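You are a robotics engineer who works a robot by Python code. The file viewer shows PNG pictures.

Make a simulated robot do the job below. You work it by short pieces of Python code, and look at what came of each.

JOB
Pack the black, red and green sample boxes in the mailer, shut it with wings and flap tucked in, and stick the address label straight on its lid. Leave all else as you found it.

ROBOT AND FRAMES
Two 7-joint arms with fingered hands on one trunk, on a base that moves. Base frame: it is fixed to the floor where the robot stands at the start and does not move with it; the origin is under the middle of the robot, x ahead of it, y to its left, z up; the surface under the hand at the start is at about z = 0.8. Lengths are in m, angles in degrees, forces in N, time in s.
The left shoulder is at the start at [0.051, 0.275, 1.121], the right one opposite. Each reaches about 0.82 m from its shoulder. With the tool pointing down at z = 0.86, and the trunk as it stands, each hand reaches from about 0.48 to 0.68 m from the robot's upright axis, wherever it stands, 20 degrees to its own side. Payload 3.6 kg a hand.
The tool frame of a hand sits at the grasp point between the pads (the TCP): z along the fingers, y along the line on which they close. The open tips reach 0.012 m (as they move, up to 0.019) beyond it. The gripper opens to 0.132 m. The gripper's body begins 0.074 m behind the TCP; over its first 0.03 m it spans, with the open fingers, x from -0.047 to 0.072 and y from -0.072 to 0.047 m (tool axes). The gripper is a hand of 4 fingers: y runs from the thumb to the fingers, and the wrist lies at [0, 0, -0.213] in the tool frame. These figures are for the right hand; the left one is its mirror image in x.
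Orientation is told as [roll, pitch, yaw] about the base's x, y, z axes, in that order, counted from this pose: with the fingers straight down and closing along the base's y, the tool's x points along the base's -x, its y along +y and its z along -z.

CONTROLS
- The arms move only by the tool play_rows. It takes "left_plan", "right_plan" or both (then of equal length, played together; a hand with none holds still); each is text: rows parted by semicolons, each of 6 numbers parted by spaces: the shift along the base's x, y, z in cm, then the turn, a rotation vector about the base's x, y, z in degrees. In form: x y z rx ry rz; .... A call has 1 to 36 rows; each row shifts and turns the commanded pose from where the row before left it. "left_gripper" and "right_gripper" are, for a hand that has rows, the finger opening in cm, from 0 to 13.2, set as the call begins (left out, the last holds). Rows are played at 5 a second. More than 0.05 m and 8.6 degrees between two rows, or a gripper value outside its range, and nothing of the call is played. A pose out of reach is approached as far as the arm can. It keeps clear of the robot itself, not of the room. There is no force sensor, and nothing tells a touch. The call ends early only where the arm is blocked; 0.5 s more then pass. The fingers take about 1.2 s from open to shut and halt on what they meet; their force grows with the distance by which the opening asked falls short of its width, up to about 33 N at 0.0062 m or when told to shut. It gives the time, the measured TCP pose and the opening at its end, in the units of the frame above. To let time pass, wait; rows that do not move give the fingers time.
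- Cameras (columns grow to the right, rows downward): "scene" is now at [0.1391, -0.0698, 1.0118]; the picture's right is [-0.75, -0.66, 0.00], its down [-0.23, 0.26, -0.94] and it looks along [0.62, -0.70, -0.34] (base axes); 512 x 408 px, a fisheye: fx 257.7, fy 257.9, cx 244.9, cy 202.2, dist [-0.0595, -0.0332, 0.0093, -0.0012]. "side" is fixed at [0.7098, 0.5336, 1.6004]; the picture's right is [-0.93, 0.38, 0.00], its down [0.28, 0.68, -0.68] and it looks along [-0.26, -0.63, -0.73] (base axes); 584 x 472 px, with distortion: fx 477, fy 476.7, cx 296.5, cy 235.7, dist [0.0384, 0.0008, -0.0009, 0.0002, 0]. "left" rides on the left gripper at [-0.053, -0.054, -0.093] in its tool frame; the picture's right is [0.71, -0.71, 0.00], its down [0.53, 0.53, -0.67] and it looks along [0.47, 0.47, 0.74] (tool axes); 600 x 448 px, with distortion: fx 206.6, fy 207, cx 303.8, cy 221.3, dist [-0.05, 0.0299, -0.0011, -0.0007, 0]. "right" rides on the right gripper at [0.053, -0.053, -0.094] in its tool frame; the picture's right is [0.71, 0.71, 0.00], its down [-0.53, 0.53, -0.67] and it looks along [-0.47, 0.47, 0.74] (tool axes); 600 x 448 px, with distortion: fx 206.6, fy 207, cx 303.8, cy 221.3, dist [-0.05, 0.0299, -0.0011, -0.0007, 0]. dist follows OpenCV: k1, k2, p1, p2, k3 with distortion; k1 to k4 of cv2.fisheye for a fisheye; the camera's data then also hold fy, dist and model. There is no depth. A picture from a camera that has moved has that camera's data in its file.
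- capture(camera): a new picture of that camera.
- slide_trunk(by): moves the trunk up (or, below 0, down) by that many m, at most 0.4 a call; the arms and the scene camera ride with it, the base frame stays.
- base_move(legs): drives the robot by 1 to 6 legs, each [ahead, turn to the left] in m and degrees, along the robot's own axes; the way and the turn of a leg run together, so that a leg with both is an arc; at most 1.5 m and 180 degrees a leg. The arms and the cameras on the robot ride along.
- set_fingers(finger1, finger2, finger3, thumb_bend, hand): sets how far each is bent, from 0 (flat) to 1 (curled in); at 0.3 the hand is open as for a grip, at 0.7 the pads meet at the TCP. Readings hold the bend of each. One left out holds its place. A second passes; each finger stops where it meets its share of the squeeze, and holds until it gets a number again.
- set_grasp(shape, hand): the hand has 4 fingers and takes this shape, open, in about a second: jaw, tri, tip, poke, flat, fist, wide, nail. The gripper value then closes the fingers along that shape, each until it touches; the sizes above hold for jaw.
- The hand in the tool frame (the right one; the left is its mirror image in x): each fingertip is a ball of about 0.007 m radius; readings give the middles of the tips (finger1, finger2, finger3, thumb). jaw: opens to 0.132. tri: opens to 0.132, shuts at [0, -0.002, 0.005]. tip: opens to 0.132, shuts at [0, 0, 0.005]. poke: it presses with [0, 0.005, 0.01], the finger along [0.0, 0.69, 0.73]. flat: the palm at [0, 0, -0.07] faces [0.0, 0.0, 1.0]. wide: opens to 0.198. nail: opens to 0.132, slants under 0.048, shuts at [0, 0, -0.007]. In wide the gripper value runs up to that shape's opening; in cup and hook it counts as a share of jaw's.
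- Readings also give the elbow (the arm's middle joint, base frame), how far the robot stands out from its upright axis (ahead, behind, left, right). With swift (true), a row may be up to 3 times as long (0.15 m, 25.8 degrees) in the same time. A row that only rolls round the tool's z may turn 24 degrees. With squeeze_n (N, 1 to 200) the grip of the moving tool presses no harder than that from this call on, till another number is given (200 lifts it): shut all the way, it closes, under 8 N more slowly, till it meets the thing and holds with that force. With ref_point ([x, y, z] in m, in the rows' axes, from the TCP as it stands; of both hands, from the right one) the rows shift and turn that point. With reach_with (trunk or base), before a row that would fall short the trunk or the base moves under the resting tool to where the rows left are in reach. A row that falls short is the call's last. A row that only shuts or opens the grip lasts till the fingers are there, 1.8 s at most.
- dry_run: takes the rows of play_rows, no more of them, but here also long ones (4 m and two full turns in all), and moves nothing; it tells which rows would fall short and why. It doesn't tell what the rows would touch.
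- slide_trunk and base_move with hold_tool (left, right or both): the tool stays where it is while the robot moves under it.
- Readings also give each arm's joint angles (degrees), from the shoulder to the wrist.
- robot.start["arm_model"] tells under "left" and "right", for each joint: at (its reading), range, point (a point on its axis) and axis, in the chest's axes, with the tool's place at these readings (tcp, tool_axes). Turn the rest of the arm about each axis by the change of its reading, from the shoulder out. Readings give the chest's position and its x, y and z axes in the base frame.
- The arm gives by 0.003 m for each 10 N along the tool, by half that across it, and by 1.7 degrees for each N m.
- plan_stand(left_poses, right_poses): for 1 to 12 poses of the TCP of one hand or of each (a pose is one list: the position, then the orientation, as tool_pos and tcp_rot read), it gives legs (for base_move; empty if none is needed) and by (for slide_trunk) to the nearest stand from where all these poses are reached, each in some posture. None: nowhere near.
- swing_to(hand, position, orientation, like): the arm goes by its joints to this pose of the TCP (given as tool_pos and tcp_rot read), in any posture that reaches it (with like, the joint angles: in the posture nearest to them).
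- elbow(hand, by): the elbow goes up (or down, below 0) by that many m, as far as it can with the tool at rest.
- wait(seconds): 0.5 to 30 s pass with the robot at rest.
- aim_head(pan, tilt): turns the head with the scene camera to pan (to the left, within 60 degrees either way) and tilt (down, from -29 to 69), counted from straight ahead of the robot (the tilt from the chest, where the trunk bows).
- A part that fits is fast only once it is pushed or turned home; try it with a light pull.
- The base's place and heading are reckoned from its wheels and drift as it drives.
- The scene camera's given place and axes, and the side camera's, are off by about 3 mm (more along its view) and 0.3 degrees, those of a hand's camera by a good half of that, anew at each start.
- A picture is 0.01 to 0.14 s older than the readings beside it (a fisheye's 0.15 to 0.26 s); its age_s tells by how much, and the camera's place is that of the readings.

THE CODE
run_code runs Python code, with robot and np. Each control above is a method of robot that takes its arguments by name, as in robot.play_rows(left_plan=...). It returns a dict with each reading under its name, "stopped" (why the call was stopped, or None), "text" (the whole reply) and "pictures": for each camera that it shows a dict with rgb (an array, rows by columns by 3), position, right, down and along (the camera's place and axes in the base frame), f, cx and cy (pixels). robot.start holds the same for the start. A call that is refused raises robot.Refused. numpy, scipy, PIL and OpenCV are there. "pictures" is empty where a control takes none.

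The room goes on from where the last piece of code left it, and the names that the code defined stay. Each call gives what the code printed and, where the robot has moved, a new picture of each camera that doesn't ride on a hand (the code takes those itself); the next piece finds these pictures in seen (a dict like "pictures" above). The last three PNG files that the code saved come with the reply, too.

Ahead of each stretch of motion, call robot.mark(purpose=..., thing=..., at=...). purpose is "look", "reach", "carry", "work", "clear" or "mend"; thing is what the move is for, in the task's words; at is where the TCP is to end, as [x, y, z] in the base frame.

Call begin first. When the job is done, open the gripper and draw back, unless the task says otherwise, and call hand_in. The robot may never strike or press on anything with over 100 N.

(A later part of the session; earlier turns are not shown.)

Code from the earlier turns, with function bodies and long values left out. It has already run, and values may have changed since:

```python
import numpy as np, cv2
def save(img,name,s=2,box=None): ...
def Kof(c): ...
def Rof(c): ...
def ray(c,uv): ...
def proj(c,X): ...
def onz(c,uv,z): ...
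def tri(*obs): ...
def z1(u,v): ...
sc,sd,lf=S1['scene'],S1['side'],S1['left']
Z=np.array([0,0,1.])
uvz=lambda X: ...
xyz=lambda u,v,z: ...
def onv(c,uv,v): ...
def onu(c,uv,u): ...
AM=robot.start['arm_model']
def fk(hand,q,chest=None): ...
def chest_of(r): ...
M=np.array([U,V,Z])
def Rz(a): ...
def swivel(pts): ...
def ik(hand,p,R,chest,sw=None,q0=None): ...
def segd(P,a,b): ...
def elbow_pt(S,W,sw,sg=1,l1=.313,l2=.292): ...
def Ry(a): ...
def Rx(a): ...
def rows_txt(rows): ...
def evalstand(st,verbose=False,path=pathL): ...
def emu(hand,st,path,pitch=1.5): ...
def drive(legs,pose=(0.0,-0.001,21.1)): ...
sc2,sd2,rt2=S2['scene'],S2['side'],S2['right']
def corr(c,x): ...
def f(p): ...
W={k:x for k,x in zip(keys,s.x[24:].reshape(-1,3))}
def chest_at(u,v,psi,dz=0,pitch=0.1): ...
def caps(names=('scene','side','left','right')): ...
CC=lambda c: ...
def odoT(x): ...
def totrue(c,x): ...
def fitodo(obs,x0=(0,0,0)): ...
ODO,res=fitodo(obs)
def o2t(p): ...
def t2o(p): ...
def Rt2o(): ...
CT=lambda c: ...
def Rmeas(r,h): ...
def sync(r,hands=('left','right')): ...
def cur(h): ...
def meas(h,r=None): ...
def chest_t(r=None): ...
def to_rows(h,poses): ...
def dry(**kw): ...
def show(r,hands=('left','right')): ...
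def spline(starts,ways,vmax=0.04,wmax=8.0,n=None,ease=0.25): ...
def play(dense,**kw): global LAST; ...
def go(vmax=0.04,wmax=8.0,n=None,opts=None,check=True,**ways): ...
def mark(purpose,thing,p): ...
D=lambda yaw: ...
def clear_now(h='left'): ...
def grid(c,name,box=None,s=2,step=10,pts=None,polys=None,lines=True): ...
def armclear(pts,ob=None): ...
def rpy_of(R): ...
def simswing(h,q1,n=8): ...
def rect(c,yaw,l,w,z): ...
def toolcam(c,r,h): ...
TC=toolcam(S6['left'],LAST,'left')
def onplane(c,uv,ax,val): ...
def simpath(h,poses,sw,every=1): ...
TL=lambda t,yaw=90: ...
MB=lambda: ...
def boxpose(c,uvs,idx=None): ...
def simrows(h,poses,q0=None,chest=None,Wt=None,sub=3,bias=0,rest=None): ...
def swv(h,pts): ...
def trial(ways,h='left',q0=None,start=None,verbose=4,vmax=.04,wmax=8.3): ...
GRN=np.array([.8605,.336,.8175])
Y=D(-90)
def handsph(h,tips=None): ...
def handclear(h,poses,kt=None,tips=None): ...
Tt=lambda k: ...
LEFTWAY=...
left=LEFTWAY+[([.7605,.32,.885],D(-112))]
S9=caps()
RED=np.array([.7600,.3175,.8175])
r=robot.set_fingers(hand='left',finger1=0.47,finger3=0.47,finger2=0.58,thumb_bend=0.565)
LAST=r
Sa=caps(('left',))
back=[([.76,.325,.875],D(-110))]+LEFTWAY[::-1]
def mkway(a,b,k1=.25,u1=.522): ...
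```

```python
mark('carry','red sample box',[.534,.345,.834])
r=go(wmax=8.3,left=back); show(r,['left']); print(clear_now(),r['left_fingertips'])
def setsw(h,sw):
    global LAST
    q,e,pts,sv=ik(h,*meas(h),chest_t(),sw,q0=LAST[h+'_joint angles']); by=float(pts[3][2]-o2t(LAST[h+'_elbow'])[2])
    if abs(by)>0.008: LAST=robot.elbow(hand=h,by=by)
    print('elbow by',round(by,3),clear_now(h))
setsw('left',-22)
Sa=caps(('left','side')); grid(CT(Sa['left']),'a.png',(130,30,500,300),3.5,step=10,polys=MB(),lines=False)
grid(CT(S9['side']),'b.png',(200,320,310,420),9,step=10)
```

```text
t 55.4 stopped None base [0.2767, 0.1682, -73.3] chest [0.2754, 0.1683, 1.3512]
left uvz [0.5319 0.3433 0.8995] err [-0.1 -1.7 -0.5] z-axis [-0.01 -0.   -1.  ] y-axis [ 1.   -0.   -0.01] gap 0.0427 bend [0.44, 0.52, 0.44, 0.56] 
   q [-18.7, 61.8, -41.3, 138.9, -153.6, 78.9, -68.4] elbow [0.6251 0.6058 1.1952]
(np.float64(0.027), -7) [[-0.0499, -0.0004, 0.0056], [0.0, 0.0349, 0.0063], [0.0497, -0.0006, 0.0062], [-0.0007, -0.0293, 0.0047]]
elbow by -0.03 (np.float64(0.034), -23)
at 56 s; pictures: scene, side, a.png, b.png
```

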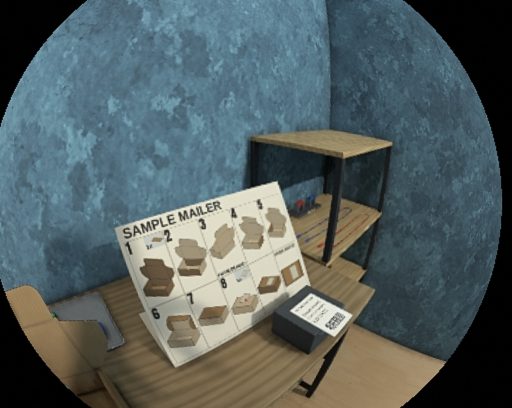

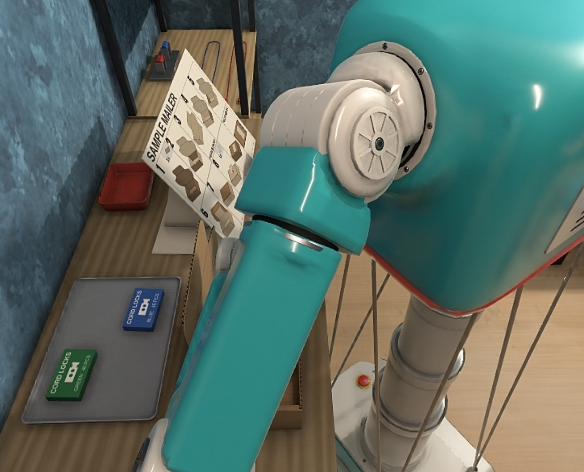

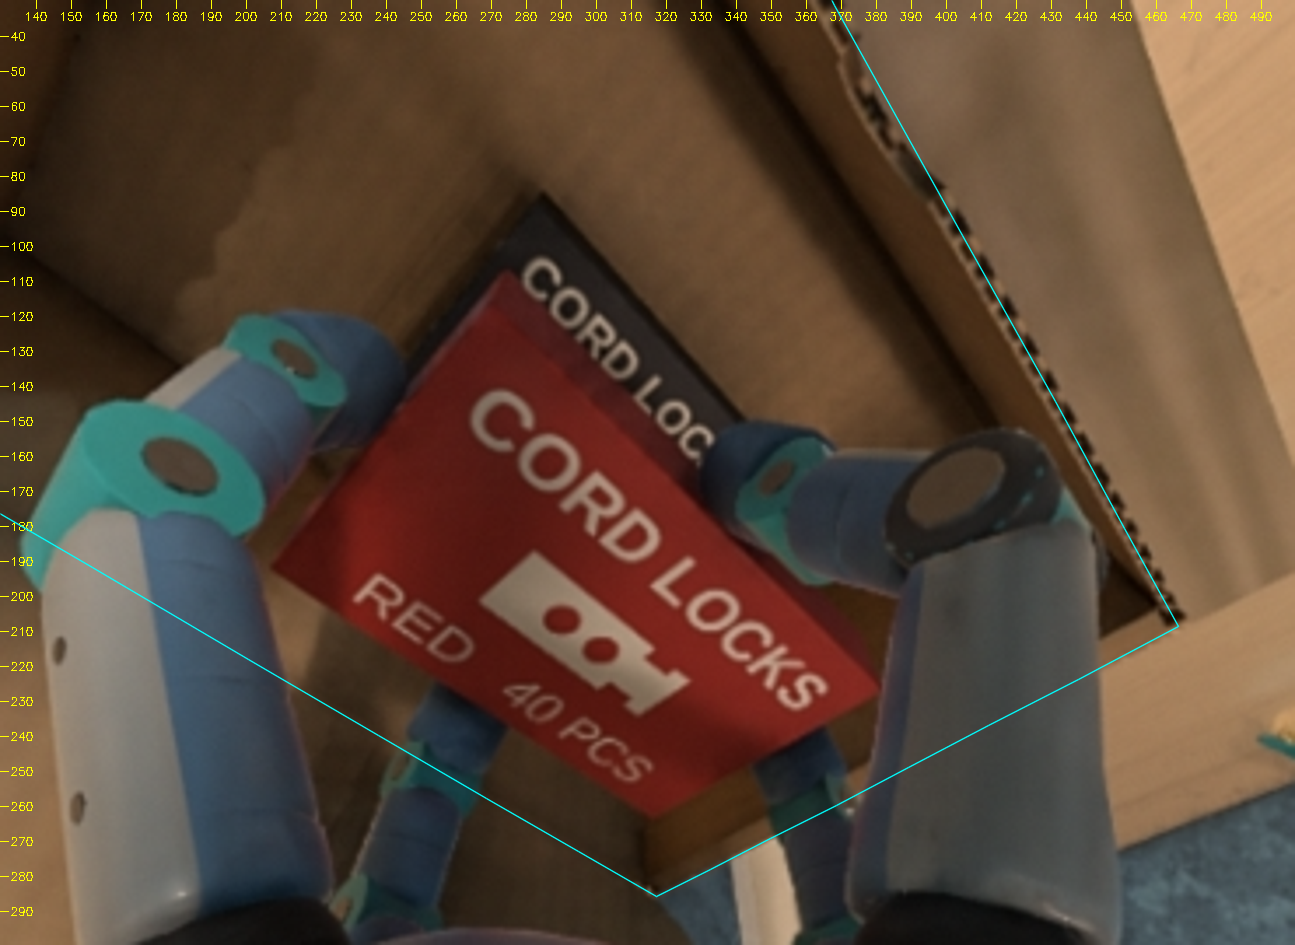

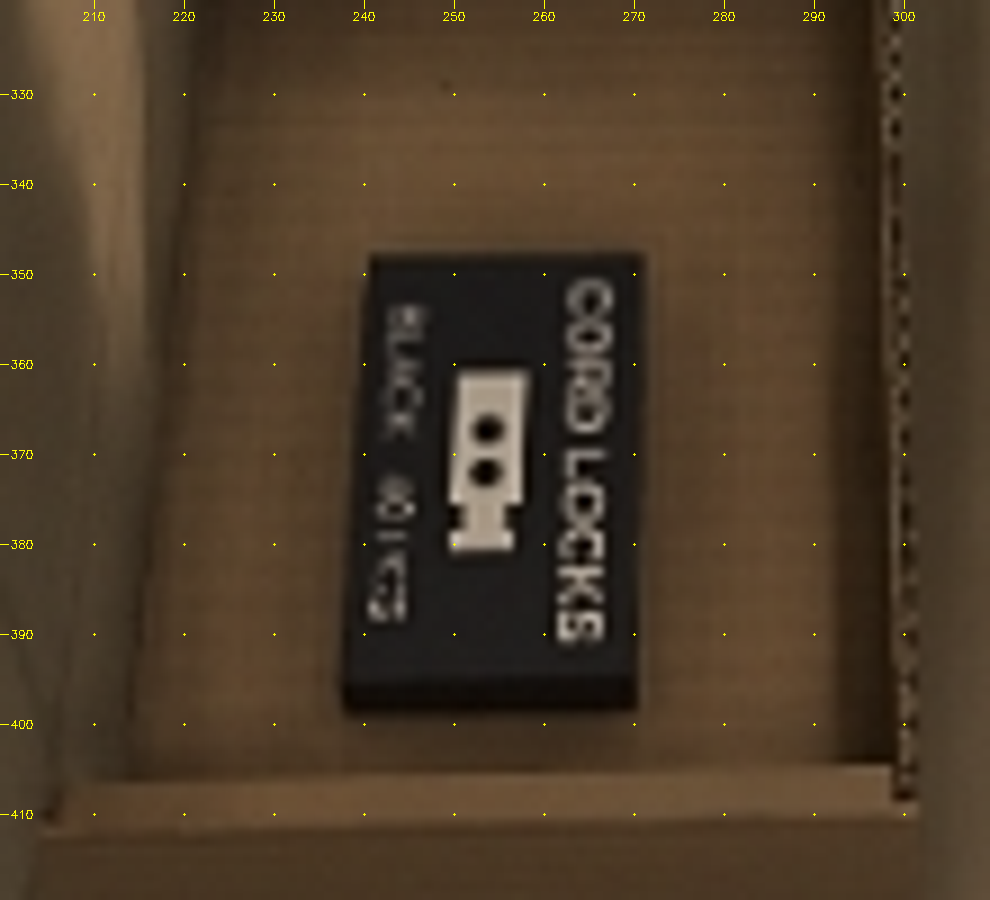

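```python
print(np.mean([uvz(onz(CT(S9['side']),p,.818)) for p in [(240.5,347.7),(271.3,347.3),(270.3,394.5),(237.5,395)]],0), boxpose(TC,[(272,116.5),(207.5,191.5),(317,263.5),(381.5,226),(275,106.5)]))
r=go(vmax=0.025,left=[([.5345,.345,.87],D(-90.5)),([.535,.345,.8338],D(-90.5))]); show(r,['left']); print(clear_now())
mark('clear','red sample box',[.532,.345,.90])
r=robot.set_fingers(hand='left',finger1=0.385,finger3=0.385,finger2=0.475,thumb_bend=0.485); LAST=r; print(r['left_bend'],r['left_fingertips'])
Sb=caps(('left',)); grid(CT(Sb['left']),'a.png',s=1.8,step=20,polys=MB(),lines=False)
toG=LEFTWAY[:4]+[([.80,.49,.905],Ry(3)@Rx(2)@D(-92)),([.8605,.338,.885],D(-93))]
trial(toG+[(GRN,D(-93))],verbose=0); print(dry(left=spline({'left':cur('left')},{'left':toG},.04,8.3)['left']))
```

```text
[0.5403 0.3446 0.818 ] (array([0.0013, 0.004 , 0.0004]), array([ 0.1633, -0.2592,  0.6364]), np.float64(0.6281349871258755))
t 58.0 stopped None base [0.2767, 0.1682, -73.3] chest [0.275, 0.1672, 1.3494]
left uvz [0.5341 0.3453 0.8321] err [-0.9  0.3 -1.7] z-axis [ 0.  0. -1.] y-axis [ 1.   -0.01  0.  ] gap 0.0426 bend [0.44, 0.52, 0.44, 0.56] 
   q [-26.4, 46.5, -33.3, 125.3, -160.2, 75.7, -84.8] elbow [0.5513 0.6178 1.1441]
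(np.float64(0.029), -23)
[0.38, 0.47, 0.38, 0.48] [[-0.0607, 0.0001, 0.0058], [0.0002, 0.0437, 0.0067], [0.0598, -0.0003, 0.0066], [-0.0003, -0.0435, 0.005]]
rows 25 min clear 0.026 at 0, max err 0.000, joint margin 1 end [  10.   63.  -40.   68. -107.   55. -130.] 10
every row is in reach
at 59 s; pictures: scene, side, a.png
```

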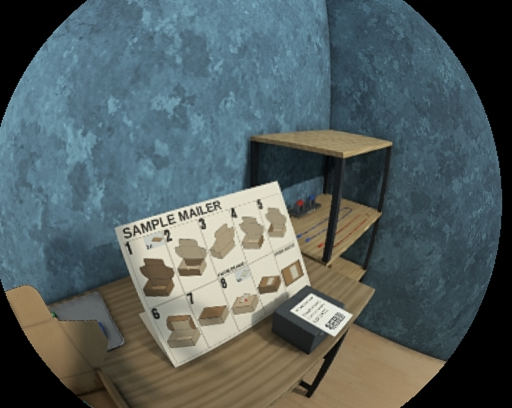

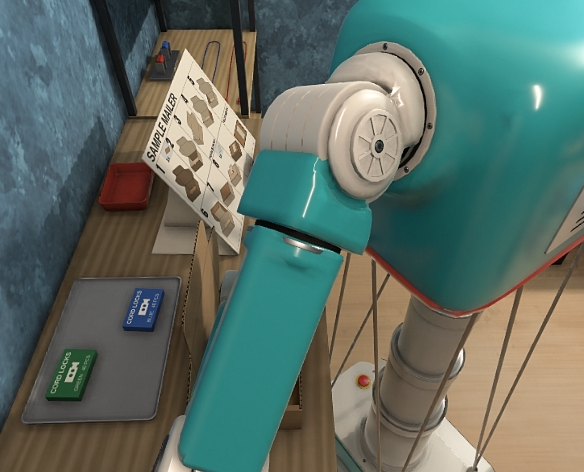

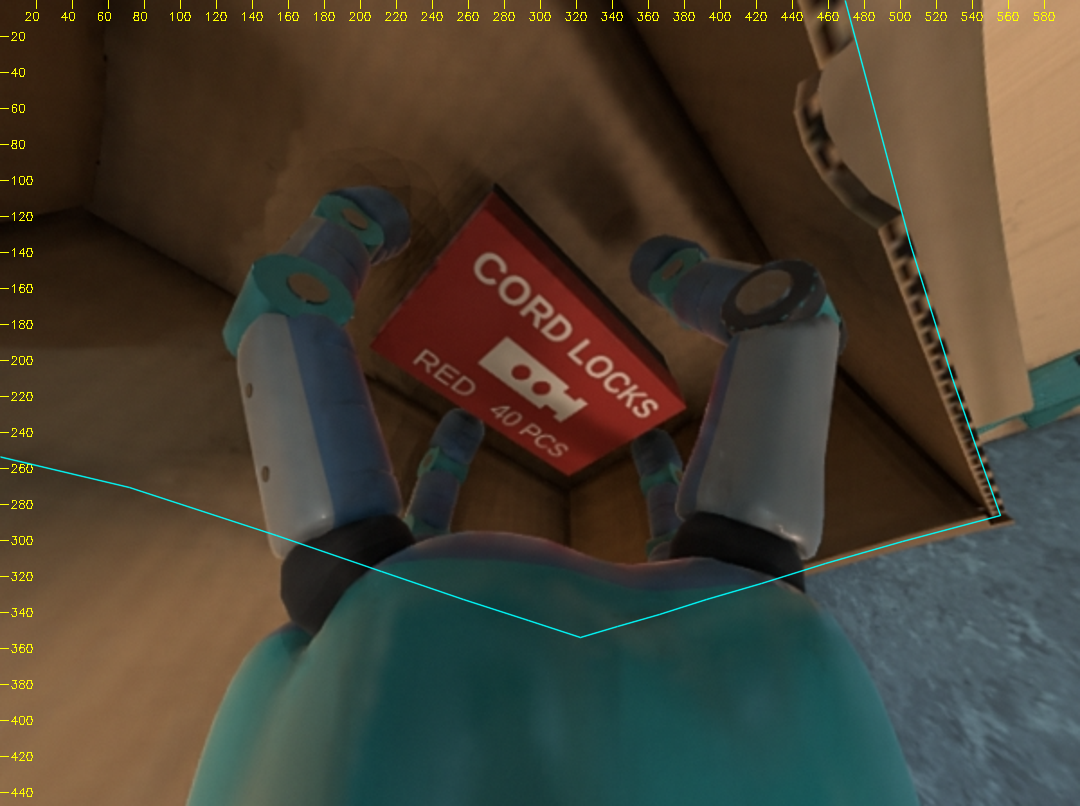

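```python
mark('reach','green sample box',GRN)
r=go(wmax=8.3,left=toG); show(r,['left']); print(clear_now())
S10=caps()
grid(CT(S10['left']),'a.png',(130,30,500,300),3.5,step=10,polys=[rect(GRN,87,.09,.055,.818)],lines=False)
```

```text
t 64.0 stopped None base [0.2767, 0.1682, -73.3] chest [0.2748, 0.1671, 1.3521]
left uvz [0.8606 0.3362 0.8844] err [ 0.1 -1.8 -0.6] z-axis [ 0.    0.01 -1.  ] y-axis [ 1.   -0.05 -0.  ] gap 0.059 bend [0.38, 0.47, 0.38, 0.48] 
   q [9.6, 74.9, -41.2, 81.6, -102.3, 57.5, -122.9] elbow [0.7155 0.5274 1.2612]
(np.float64(0.154), 16)
at 64 s; pictures: scene, side, a.png
```

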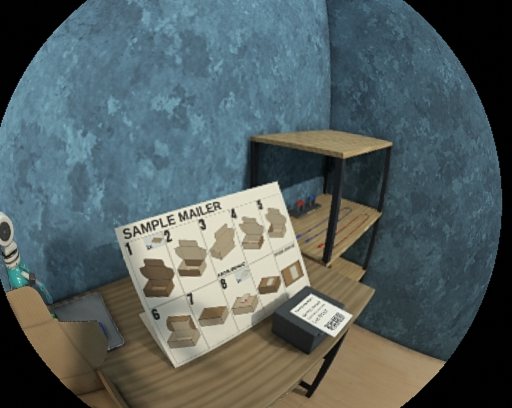

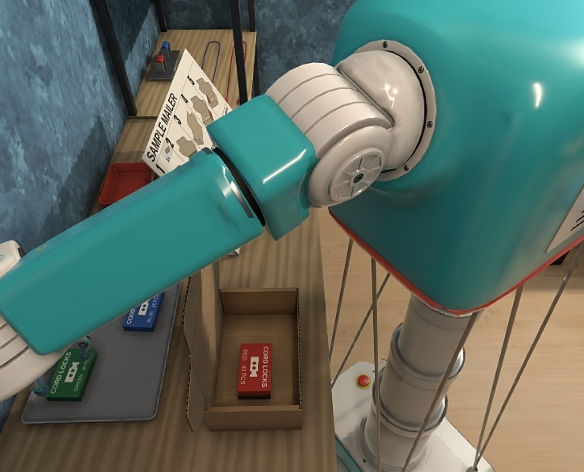

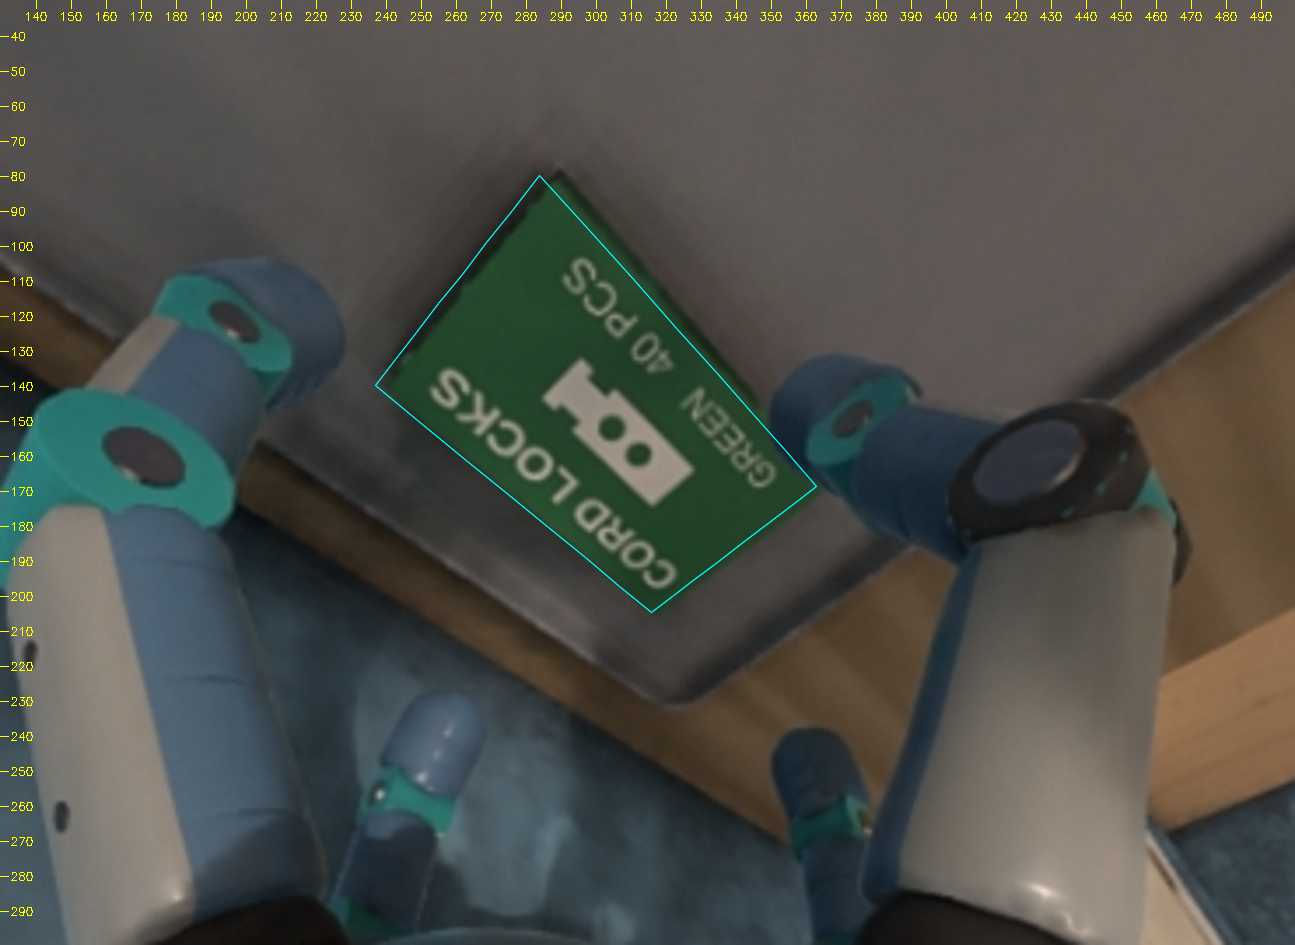

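```python
GRN=np.array([.860,.338,.8178])
r=go(vmax=0.025,left=[(GRN,D(-93))]); show(r,['left'])
r=robot.set_fingers(hand='left',finger1=0.47,finger3=0.47,finger2=0.58,thumb_bend=0.565); LAST=r; print(r['left_bend'],r['left_fingertips'])
t=np.array(r['left_fingertips']); ok=abs(t[2,0]-t[0,0]-.0997)<.004 and abs(t[1,1]-t[3,1]-.0645)<.004
bk=[([.858,.345,.875],D(-93))]+toG[-2::-1]
trial(bk,verbose=0)
if ok:
    mark('carry','green sample box',[.535,.345,.848])
    r=go(wmax=8.3,left=bk); show(r,['left']); print(clear_now(),r['left_fingertips'])
    trial([([.535,.345,.848],Y)],verbose=0)
Sa=caps(('left','side')); grid(CT(Sa['left']),'a.png',(130,30,500,300),3.5,step=10,polys=MB(),lines=False)
```

```text
t 65.4 stopped None base [0.2767, 0.1682, -73.3] chest [0.2748, 0.1671, 1.3521]
left uvz [0.8594 0.3371 0.8182] err [-0.6 -0.9  0.4] z-axis [-0.    0.01 -1.  ] y-axis [ 1.   -0.05 -0.  ] gap 0.059 bend [0.38, 0.47, 0.38, 0.48] 
   q [11.5, 65.2, -44.5, 68.6, -104.8, 53.0, -128.4] elbow [0.7024 0.5065 1.2106]
[0.43, 0.52, 0.44, 0.55] [[-0.0491, 0.0002, 0.0074], [-0.0001, 0.0358, 0.0056], [0.0481, 0.0008, 0.0062], [0.0003, -0.0292, 0.0053]]
rows 22 min clear 0.027 at 21, max err 0.000, joint margin 2 end [ -19.   62.  -41.  138. -154.   79.  -68.] -7
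t 71.6 stopped None base [0.2767, 0.1682, -73.3] chest [0.2762, 0.1686, 1.353]
left uvz [0.5304 0.3453 0.9014] err [-1.6  0.3  1.4] z-axis [ 0.  0. -1.] y-axis [ 1. -0.  0.] gap 0.0429 bend [0.44, 0.52, 0.44, 0.55] 
   q [-19.1, 61.6, -41.2, 139.1, -154.1, 79.2, -68.4] elbow [0.624  0.6076 1.1952]
(np.float64(0.029), -8) [[-0.0491, 0.0002, 0.0074], [-0.0006, 0.0365, 0.0072], [0.0481, 0.0008, 0.0062], [0.0006, -0.0295, 0.0042]]
rows 3 min clear 0.008 at 2, max err 0.000, joint margin 7 end [ -18.   57.  -45.  128. -157.   73.  -72.] -9
at 72 s; pictures: scene, side, a.png
```

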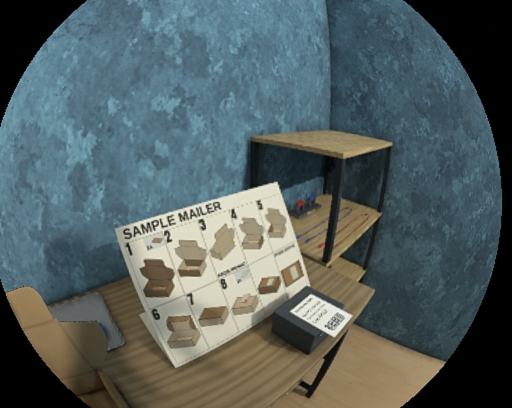

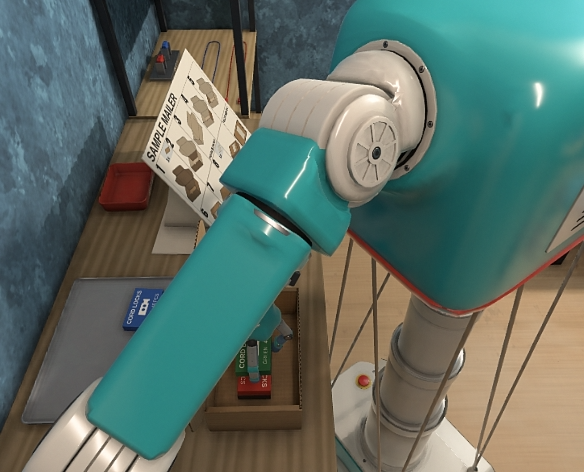

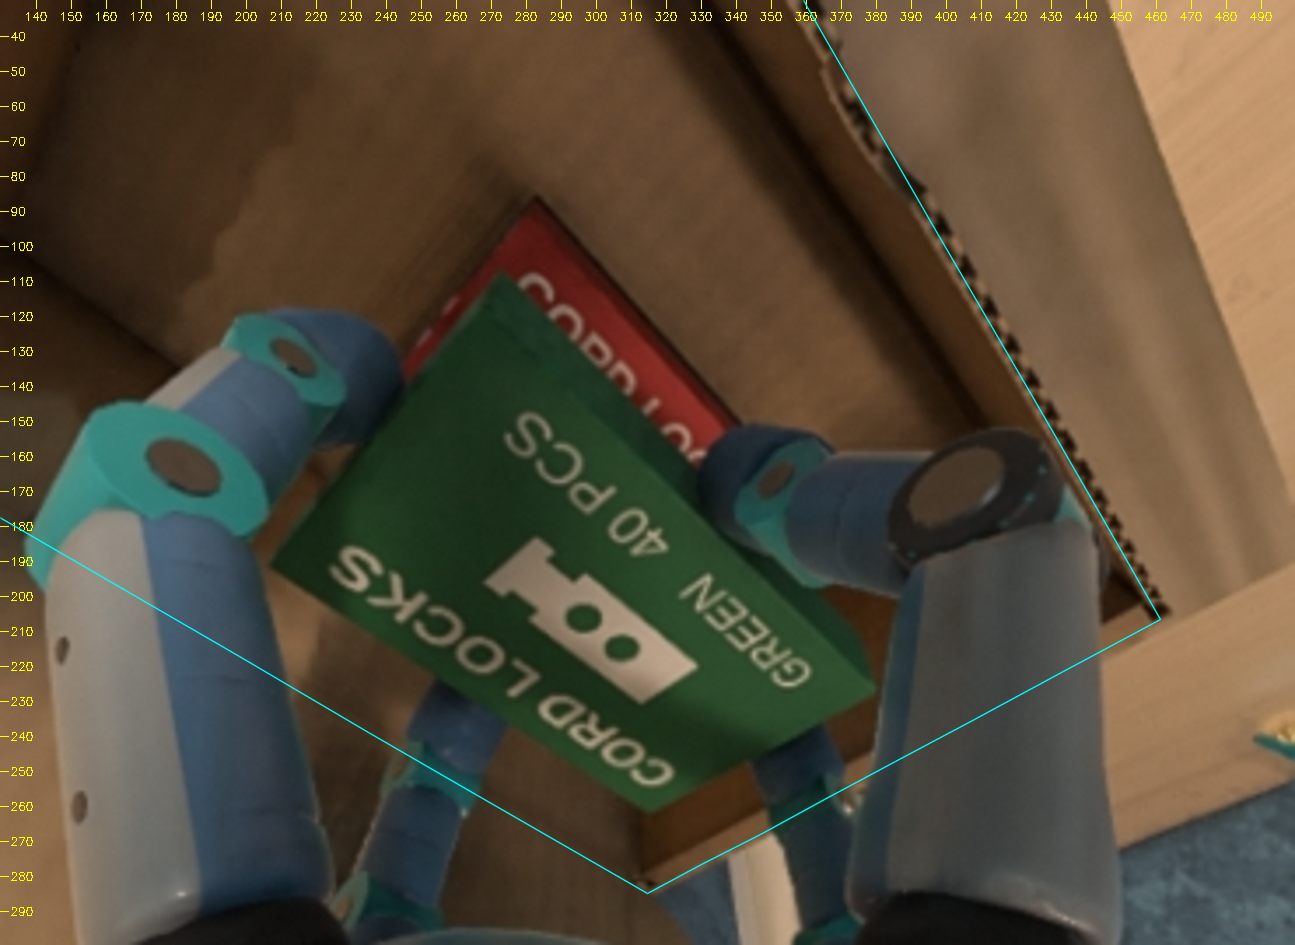

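```python
print(boxpose(TC,[(270.5,118.5),(207,191),(315.5,261.5),(380,226.5),(273.5,107.5)]))
setsw('left',-20)
r=go(vmax=0.025,left=[([.5345,.345,.88],D(-90.5)),([.535,.345,.8495],D(-90.5))]); show(r,['left']); print(clear_now())
mark('clear','green sample box',[.532,.345,.90])
r=robot.set_fingers(hand='left',finger1=0.385,finger3=0.385,finger2=0.475,thumb_bend=0.485); LAST=r; print(r['left_bend'],r['left_fingertips'])
Sb=caps(('left',)); grid(CT(Sb['left']),'a.png',s=1.8,step=20,polys=MB(),lines=False)
```

```text
(array([0.0011, 0.005 , 0.0011]), array([ 2.1412, -0.9865,  0.7726]), np.float64(0.6649469277585354))
elbow by -0.024 (np.float64(0.034), -20)
t 73.9 stopped None base [0.2767, 0.1682, -73.3] chest [0.2759, 0.1676, 1.3515]
left uvz [0.5341 0.344  0.8489] err [-0.9 -1.  -0.6] z-axis [ 0.  0. -1.] y-axis [ 1. -0.  0.] gap 0.0429 bend [0.44, 0.52, 0.44, 0.55] 
   q [-26.0, 49.1, -33.4, 128.7, -158.5, 77.4, -82.3] elbow [0.5637 0.6194 1.1528]
(np.float64(0.024), -20)
[0.38, 0.47, 0.38, 0.47] [[-0.0601, 0.0001, 0.0058], [-0.0001, 0.0445, 0.0058], [0.0605, 0.0001, 0.0044], [0.0001, -0.0431, 0.0047]]
at 75 s; pictures: scene, side, a.png
```

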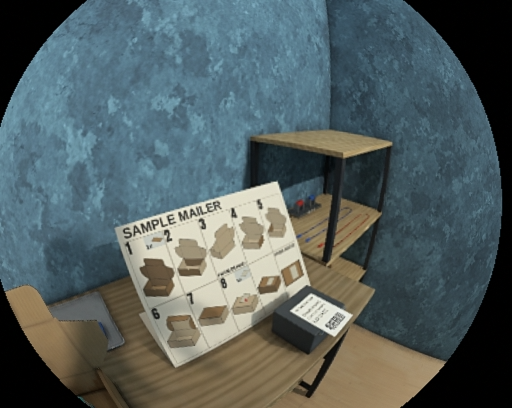

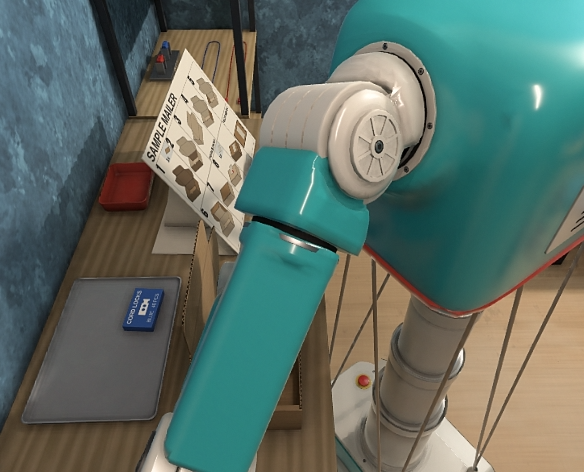

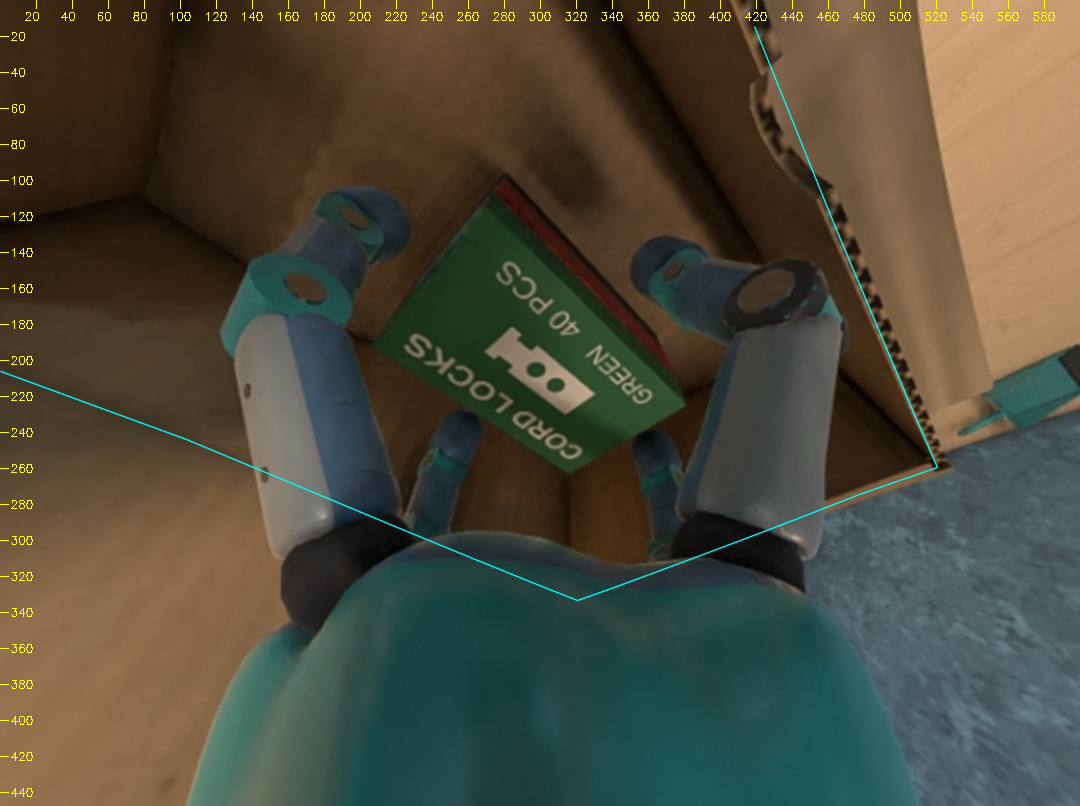

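```python
MY=-0.75; RM=Rz(MY); MO=np.array([.6072,.3252,.877])   # hinge centre (inner face), table frame
def m2t(f,v,z): return MO+RM@np.array([-f,v,z])         # f forward of the hinge, v left of centre, z above the rim
def t2m(p): q=RM.T@(np.array(p)-MO); return np.array([-q[0],q[1],q[2]])
def onlid(c,uv):
    d=M@ray(c,uv); o=uvz(c['position']); n=RM[:,0]; return t2m(o+d*((MO-o)@n)/(d@n))
c=CC(sc); c2=CC(sc2)
for n,uv in [('RW0',(310,173.5)),('RW1',(316,173)),('RW2',(321,170.5)),('RW3',(330,163.5)),('RW4',(338,155.5)),('RW5',(344.3,148)),('RW6',(345.7,119)),('RW7',(319,106)),('Rcrease',(309,160)),('Rcrease',(311,125)),('fcrease',(296,98)),('fcrease',(225,97.5)),('flap top',(265,65)),('flap top',(298,64.7)),('flap side R',(309.5,78)),('flap side L',(221.5,85)),('Lcrease',(220,130)),('LW6',(198,112)),('LW7',(219.5,101)),('LW5',(198.7,132)),('LW3',(208,149)),('hinge',(260,165.7))]:
    print(n,onlid(c,uv).round(4))
for n,uv in [('RW6',(330,245.5)),('RW7',(304,229)),('flapR side',(302.5,210)),('flapL side',(224,195)),('fcrease',(260,216)),('top',(260,186.5)),('RW4',(320,274)),('RW2',(308,280)),('hinge',(260,267))]:
    print(n,onlid(c2,uv).round(4))
for k in ('FLt','FRt','BRt','BLt'): print(k,t2m(uvz(W[k])))
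s_=CC(sd)
for n,uv in [('inner R front',(296,291)),('inner R back',(220.5,291.7)),('inner L front',(298.5,404.5)),('inner L back',(207,406.7)),('outer L',(250,411.3)),('outer R',(260,288))]: print(n,t2m(uvz(onz(s_,uv,.877))))
```

```text
RW0 [-0.     -0.1099  0.0032]
RW1 [-0.     -0.1219  0.0063]
RW2 [ 0.     -0.1314  0.0128]
RW3 [ 0.     -0.1477  0.029 ]
RW4 [-0.     -0.1616  0.0463]
RW5 [ 0.     -0.1723  0.0619]
RW6 [ 0.     -0.1716  0.1145]
RW7 [ 0.     -0.1206  0.1327]
Rcrease [ 0.     -0.106   0.0289]
Rcrease [-0.     -0.1063  0.0956]
fcrease [-0.     -0.0752  0.1449]
fcrease [-0.      0.089   0.1449]
flap top [-0.     -0.0093  0.2128]
flap top [ 0.     -0.0792  0.2116]
flap side R [-0.     -0.1018  0.1853]
flap side L [0.     0.0986 0.1743]
Lcrease [0.     0.1036 0.0707]
LW6 [0.     0.1701 0.1127]
LW7 [-0.      0.1043  0.1374]
LW5 [0.     0.1692 0.0635]
LW3 [-0.      0.1407  0.0236]
hinge [-0.     -0.0002  0.0016]
RW6 [-0.     -0.1705  0.1183]
RW7 [ 0.     -0.109   0.1402]
flapR side [ 0.     -0.1012  0.1814]
flapL side [-0.      0.0963  0.1726]
fcrease [-0.     -0.0031  0.1432]
top [-0.     -0.0012  0.212 ]
RW4 [ 0.     -0.1611  0.0406]
RW2 [ 0.     -0.1358  0.0137]
hinge [-0.     -0.0081  0.0041]
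FLt [ 0.1471  0.1155 -0.0018]
FRt [ 0.1467 -0.1184  0.0009]
BRt [-0.0012 -0.1168 -0.0005]
BLt [-0.002   0.1163 -0.0006]
inner R front [ 0.1422 -0.1089  0.    ]
inner R back [ 0.0017 -0.1104  0.    ]
inner L front [0.1424 0.1077 0.    ]
inner L back [0.0011 0.1081 0.    ]
outer L [0.0678 0.1168 0.    ]
outer R [ 0.0749 -0.1173  0.    ]
at 75 s; pictures: none, as the robot has not moved
```

```python
MO=np.array([.6085,.3243,.8785]); LL=.1415; WC=.105; FLn=.068; FW=.100
WING=np.array([(0,.002),(.016,.005),(.026,.011),(.04,.025),(.056,.043),(.066,.061),(.066,.1135),(0.002,.1375),(0,.002)])
FLAP=np.array([(-FW,0),(-FW,.052),(-FW+.005,.063),(-FW+.016,FLn),(FW-.016,FLn),(FW-.005,.063),(FW,.052),(FW,0)])
def lidframe(th):   # table-frame unit vectors: along the lid from the hinge, inner normal, left
    t=np.radians(th); F=-RM[:,0]; return np.cos(t)*Z+np.sin(t)*F, np.cos(t)*F-np.sin(t)*Z, RM[:,1]
def wingframe(th,b,sg):
    s,n,v=lidframe(th); b=np.radians(b); return MO+sg*WC*v, s, sg*np.cos(b)*v+np.sin(b)*n, -sg*np.sin(b)*v+np.cos(b)*n   # origin, s, w, inner normal
def flapframe(th,a):
    s,n,v=lidframe(th); a=np.radians(a); return MO+LL*s, v, np.cos(a)*s+np.sin(a)*n, -np.sin(a)*s+np.cos(a)*n   # origin, v, d, inner normal
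def outlines(th=0,bl=0,br=0,a=0):
    s,n,v=lidframe(th); P=[np.array([MO+WC*v,MO+WC*v+LL*s,MO-WC*v+LL*s,MO-WC*v,MO+WC*v])]
    for b,sg in((bl,1),(br,-1)):
        o,s,w,_=wingframe(th,b,sg); P.append(o+np.outer(WING[:,0],w)+np.outer(WING[:,1],s))
    o,v,d,_=flapframe(th,a); P.append(o+np.outer(FLAP[:,0],v)+np.outer(FLAP[:,1],d))
    P.append(np.array([m2t(f,v,-.0015) for f,v in[(0,.117),(.148,.117),(.148,-.117),(0,-.117)]]))
    return P
OL=lambda *a,**k:[p@M for p in outlines(*a,**k)]
grid(CC(sc),'a.png',(160,55,370,255),5,polys=OL(),lines=False)
def foot(u,v,h):
    C=np.array([[.245,.228],[.245,-.228],[-.25,-.228],[-.25,.228],[.245,.228]])@Rz(h)[:2,:2].T+[u,v]
    edge=np.vstack([np.linspace(a,b,25) for a,b in zip(C[:-1],C[1:])]); d=np.maximum(np.maximum([.415,.485]-edge,edge-[.45,.535]),0)
    return C[:,0].max(),np.linalg.norm(d,axis=1).min()
def drive(legs,pose):
    u,v,h=pose; out=[]
    for d,t in legs:
        for i in range(30):
            h+=t/60; u+=d/30*np.cos(np.radians(h)); v+=d/30*np.sin(np.radians(h)); h+=t/60; out.append(foot(u,v,h))
    out=np.array(out); return np.round((u,v,h),3),round(out[:,0].max(),3),round(out[:,1].min(),3)
b=LAST['robot x, y, heading']; B0=(*o2t([b[0],b[1],0])[:2],b[2]+20.7+ODO[2]); print(B0,foot(*B0))
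for legs in ([(-.2,55)],[(-.17,45)],[(-.10,32),(-.12,8),(.1,15)],[(-.10,35),(-.14,0),(.12,20)],[(-.16,45),(-.06,0),(.1,10)],[(-.22,48),(.09,7)],[(-.2,42),(.08,3)]):
    print(legs,drive(legs,B0))
```

```text
(np.float64(0.19918189888033405), np.float64(0.2622732771256941), np.float64(-55.31161677695907)) (np.float64(0.5260896937913251), np.float64(0.07632320502083483))
[(-0.2, 55)] (array([ 0.029,  0.352, -0.312]), np.float64(0.524), np.float64(0.017))
[(-0.17, 45)] (array([  0.06 ,   0.352, -10.312]), np.float64(0.525), np.float64(0.017))
[(-0.1, 32), (-0.12, 8), (0.1, 15)] (array([ 0.108,  0.351, -0.312]), np.float64(0.525), np.float64(0.026))
[(-0.1, 35), (-0.14, 0), (0.12, 20)] (array([ 0.108,  0.35 , -0.312]), np.float64(0.526), np.float64(0.026))
[(-0.16, 45), (-0.06, 0), (0.1, 10)] (array([ 0.109,  0.348, -0.312]), np.float64(0.525), np.float64(0.015))
[(-0.22, 48), (0.09, 7)] (array([ 0.106,  0.367, -0.312]), np.float64(0.524), np.float64(0.022))
[(-0.2, 42), (0.08, 3)] (array([  0.116,   0.356, -10.312]), np.float64(0.524), np.float64(0.017))
at 75 s; pictures: a.png
```

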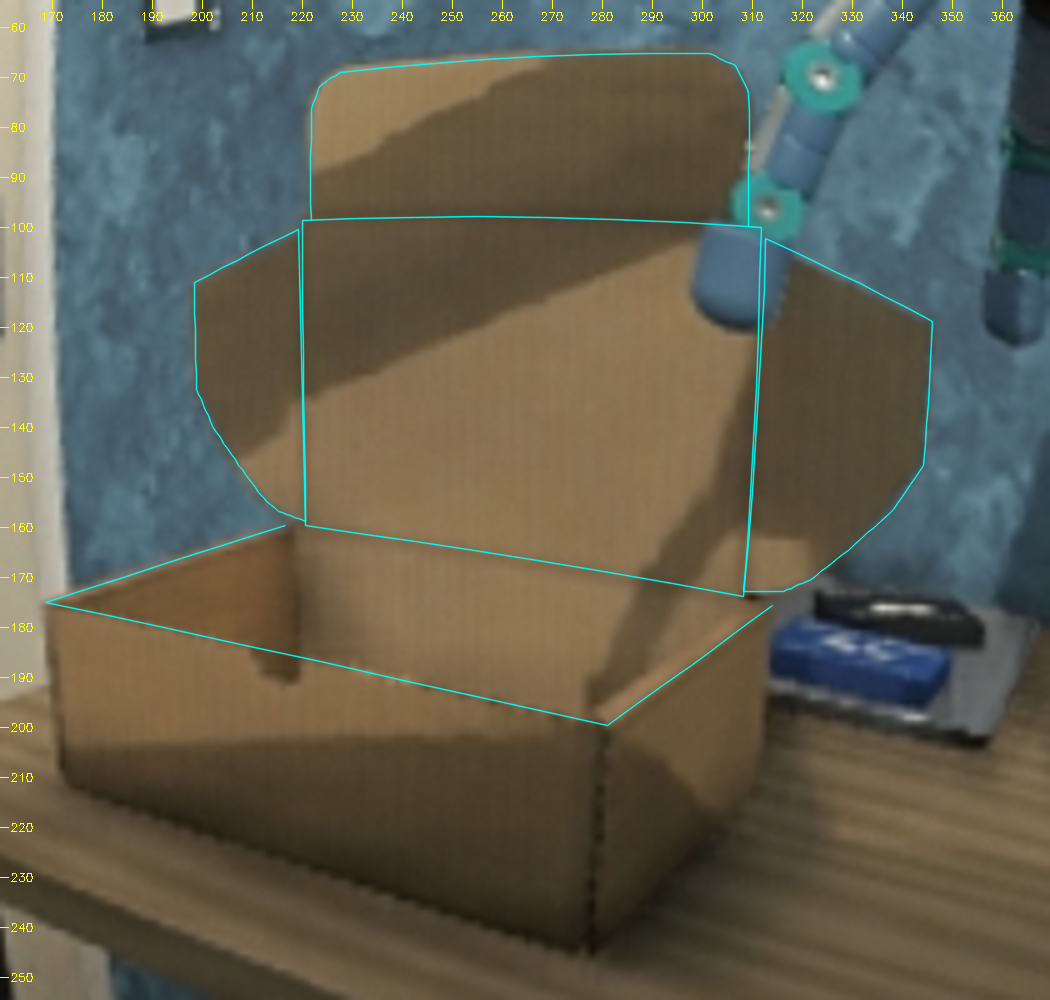

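```python
def nrm(x): x=np.array(x,float); return x/np.linalg.norm(x)
def toolR(h,zd,cam):
    zd=nrm(zd); c=nrm(np.array(cam)-zd*(zd@cam)); ct=np.array([1 if h=='right' else -1,-1,0])/2**.5; zt=np.array([0,0,1.])
    return np.c_[zd,c,np.cross(zd,c)]@np.c_[zt,ct,np.cross(zt,ct)].T
SG={'left':1,'right':-1}
def flap_pinch(h,th,a,psi=45,d=.046,vin=.024,back=0,lag=0,camside='outer'):
    sg=SG[h]; o,v,dd,n=flapframe(th,a); tip=o+sg*(FW-vin)*v+d*dd
    _,_,d2,n2=flapframe(th,a-lag); zd=-(np.cos(np.radians(psi))*sg*v+np.sin(np.radians(psi))*d2)
    return tip-zd*(.005+back), toolR(h,zd,-n2 if camside=='outer' else d2)
def wing_pinch(h,th,b,psi=15,w=.044,s=.07,back=0,lag=0,off=0,camside='up'):
    sg=SG[h]; o,ss,ww,n=wingframe(th,b,sg); tip=o+s*ss+w*ww+off*n
    _,_,w2,n2=wingframe(th,b-lag,sg); zd=-(np.cos(np.radians(psi))*w2+np.sin(np.radians(psi))*ss)
    return tip-zd*(.005+back), toolR(h,zd,ss if camside=='up' else -n2)
def bestik(h,p,R,ch,sws=(-40,-20,0,20)):
    lo,hi=np.array(AM[h]['range'],float).T; out=[]
    for sw in sws:
        for q0 in ([40,40,-30,90,-80,50,0],[40,40,-30,90,80,-50,0],[40,40,-30,90,-80,50,120],[40,40,-30,90,-80,50,-120]):
            q,e,pts,sv=ik(h,p,R,ch,sw,q0=q0)
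            if e<.002 and abs(sv-sw)<3 and not any(np.abs(q-x).max()<3 for x in out): out.append(q)
    return out
ch=chest_at(.08,.345,-3,dz=-.1,pitch=1.2)
for h,nm,(p,R) in [('left','F0',flap_pinch('left',0,0)),('left','W0',wing_pinch('left',0,0,lag=-10)),('right','W0',wing_pinch('right',0,0,lag=-10))]:
    print(h,nm,p.round(3))
    for q in bestik(h,p,R,ch,(-30,0)): print('   ',q.round())
print(LAST['left_joint angles'],LAST['right_joint angles'])
```

```text
left F0 [0.61  0.404 1.07 ]
    [ 58.  38. -39.  83. -85.  73.   1.]
    [ 75.  50. -70.  84. -60.  53.  -6.]
left W0 [0.61  0.478 0.95 ]
    [  33.   39.  -34.   72.  -54.   55. -132.]
    [ 33.  39. -34.  72. 126. -55.  48.]
    [  47.   50.  -66.   73.  -18.   44. -152.]
    [ 47.  50. -66.  73. 162. -44.  28.]
right W0 [0.606 0.171 0.95 ]
    [  39.   36.  -37.   64.  -52.   61. -136.]
    [ 38.  36. -37.  64. 128. -61.  44.]
    [  51.   46.  -68.   64.  -18.   51. -153.]
    [ 51.  46. -68.  64. 162. -51.  27.]
[-26.0, 49.1, -33.4, 128.6, -158.4, 77.3, -82.3] [42.4, 100.0, -18.4, 132.5, -65.7, 98.1, 141.6]
at 75 s; pictures: none, as the robot has not moved
```

```python
from scipy.optimize import minimize
res=[]
for d1 in (-.03,-.05,-.07,-.09):
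  for t1 in (20,28,36):
    for d2 in (-.10,-.14,-.18):
      for t2 in (0,10):
        p,mu,cl=drive([(d1,t1),(d2,t2)],B0)
        t3=-6-p[2]; d3=(.105-p[0])/np.cos(np.radians((p[2]-6)/2))
        p2,mu2,cl2=drive([(d3,t3)],p); res.append((min(cl,cl2),max(mu,mu2),d1,t1,d2,t2,round(d3,3),round(t3),*p2))
for r_ in sorted([x for x in res if x[1]<.5275],reverse=True)[:8]: print(np.round(r_,3))
trial([([.532,.345,.90],Y),([.52,.40,.925],Ry(3)@Y)],verbose=1)
```

```text
[ 0.05   0.525 -0.09  20.    -0.18   0.     0.124 29.     0.104  0.387 -6.   ]
[ 0.048  0.526 -0.07  20.    -0.18   0.     0.109 29.     0.104  0.378 -6.   ]
[ 0.047  0.526 -0.07  20.    -0.18  10.     0.114 19.     0.104  0.372 -6.   ]
[ 0.047  0.525 -0.09  28.    -0.18   0.     0.139 21.     0.104  0.364 -6.   ]
[ 0.046  0.526 -0.05  20.    -0.18  10.     0.1   19.     0.105  0.361 -6.   ]
[ 0.046  0.525 -0.09  20.    -0.18  10.     0.129 19.     0.104  0.382 -6.   ]
[ 0.045  0.527 -0.03  20.    -0.18  10.     0.085 19.     0.105  0.351 -6.   ]
[ 0.045  0.526 -0.05  28.    -0.18   0.     0.108 21.     0.104  0.347 -6.   ]
rows 5 min clear 0.024 at 0, max err 0.000, joint margin 0 end [ -45.   51.  -16.  144. -152.   81.  -91.] -5
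    [0.535 0.345 0.864] [ -26.   50.  -33.  131. -158.   79.  -82.] -20 c0.024
    [0.533 0.345 0.894] [ -27.   52.  -31.  137. -156.   83.  -80.] -20 c0.030
    [0.529 0.353 0.911] [ -29.   54.  -29.  141. -154.   84.  -79.] -17 c0.035
    [0.523 0.384 0.923] [ -37.   59.  -25.  144. -152.   79.  -80.] -2 c0.042
    [0.52  0.4   0.925] [ -45.   51.  -16.  144. -152.   81.  -91.] -5 c0.043
at 75 s; pictures: none, as the robot has not moved
```

```python
mark('clear','green sample box',[.53,.35,.908])
r=go(vmax=.03,left=[([.533,.345,.885],Y),([.531,.35,.908],Y)]); show(r,['left'])
mark('reach','mailer flap',[.61,.404,1.07])
r=robot.base_move(legs=[[-0.055,27],[-0.165,0]]); LAST=r; sync(r); show(r)
b=r['robot x, y, heading']; B1=(*o2t([b[0],b[1],0])[:2],b[2]+20.7+ODO[2]); print(B1,foot(*B1))
S11=caps(); grid(CT(S11['scene']),'a.png',(0,130,420,408),3,step=20,pts=[W[k] for k in W],polys=OL(),lines=False)
```

```text
t 76.7 stopped None base [0.2767, 0.1682, -73.3] chest [0.2759, 0.167, 1.3515]
left uvz [0.5305 0.3498 0.9061] err [-0.5 -0.2 -1.9] z-axis [ 0.  0. -1.] y-axis [ 1. -0.  0.] gap 0.0586 bend [0.38, 0.47, 0.38, 0.47] 
   q [-28.7, 53.2, -29.2, 140.0, -155.3, 84.2, -79.7] elbow [0.5726 0.6307 1.1776]
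t 80.1 stopped None base [0.1383, 0.3353, -47.1] chest [0.1401, 0.3333, 1.352]
left uvz [0.2769 0.603  0.9049] err [0. 0. 0.] z-axis [-0.  0. -1.] y-axis [ 0.9   0.45 -0.  ] gap 0.0586 bend [0.38, 0.47, 0.38, 0.47] 
   q [-28.6, 53.0, -29.1, 139.9, -155.3, 84.3, -79.3] elbow [0.1869 0.8729 1.1752]
right uvz [ 0.0813 -0.0881  1.2689] err [0. 0. 0.] z-axis [-0. -0. -1.] y-axis [ 0.49  0.87 -0.  ] gap 0.1317 bend [0.3, 0.3, 0.3, 0.3] 
   q [42.3, 100.0, -18.5, 132.6, -65.8, 98.0, 141.6] elbow [-0.1898 -0.168   1.4341]
(np.float64(0.015942491289299456), np.float64(0.3784640233393522), np.float64(-29.111616776959075)) (np.float64(0.34091737983726933), np.float64(0.07869107908486855))
at 80 s; pictures: scene, side, a.png
```

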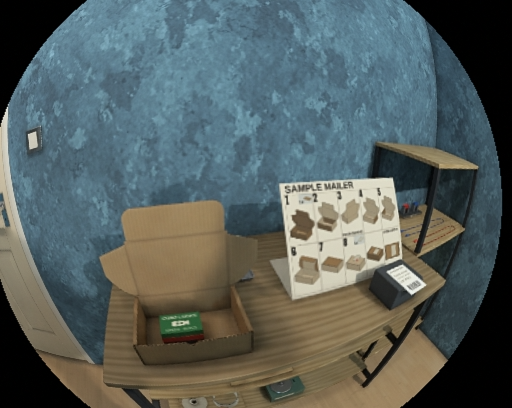

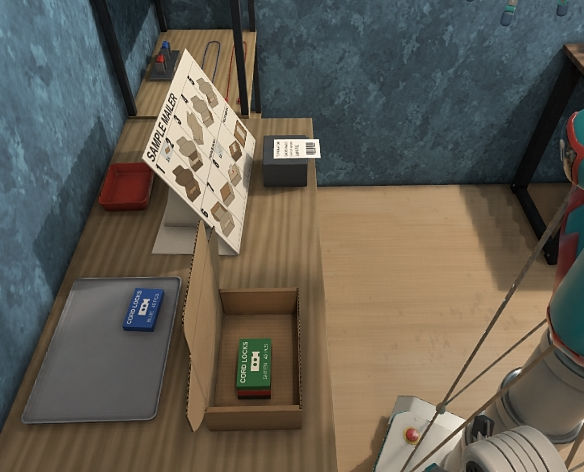

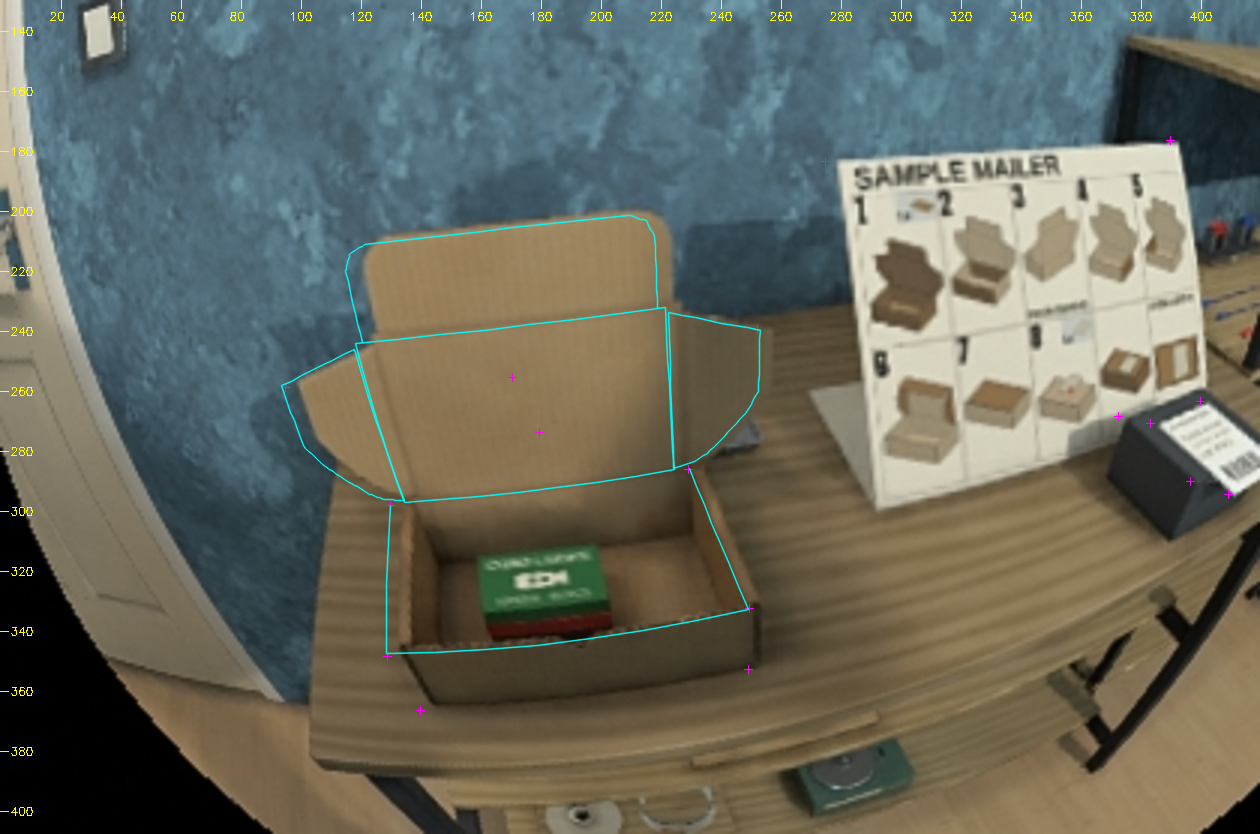

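```python
c1=S11['scene']
obs=[(c1,W['cardTL'],(278.5,182.7)),(c1,W['cardTR'],(393,177)),(c1,W['FLt'],(132.3,344.7)),(c1,W['FRt'],(253.3,330.5)),(c1,W['RW'],(257.5,238.5)),(c1,W['LW'],(99,256.5)),(c1,W['L_backleft'],(385.3,269.7)),(c1,W['L_frontleft'],(410.5,294)),(c1,W['FLb'],(144,363.5))]
ODO,res=fitodo(obs,ODO); print(ODO,res.round(1).tolist())
b=LAST['robot x, y, heading']; B1=(*o2t([b[0],b[1],0])[:2],b[2]+20.7+ODO[2]); print(B1)
for leg in [(.09,22),(.095,18),(.085,26)]: print(leg,drive([leg],B1))
```

```text
[-0.0055  0.0216 -1.8513] [[0.5, -0.0], [-0.3, -0.3], [0.5, 0.7], [-0.2, -0.4], [-1.2, -0.5], [0.5, -0.3], [0.3, 0.6], [0.5, -0.3], [-0.8, 0.4]]
(np.float64(0.009797510574371717), np.float64(0.3802810145185397), np.float64(-28.25133147140233))
(0.09, 22) (array([ 0.095,  0.354, -6.251]), np.float64(0.364), np.float64(0.053))
(0.095, 18) (array([  0.099,   0.349, -10.251]), np.float64(0.381), np.float64(0.034))
(0.085, 26) (array([ 0.091,  0.358, -2.251]), np.float64(0.347), np.float64(0.068))
at 80 s; pictures: none, as the robot has not moved
```

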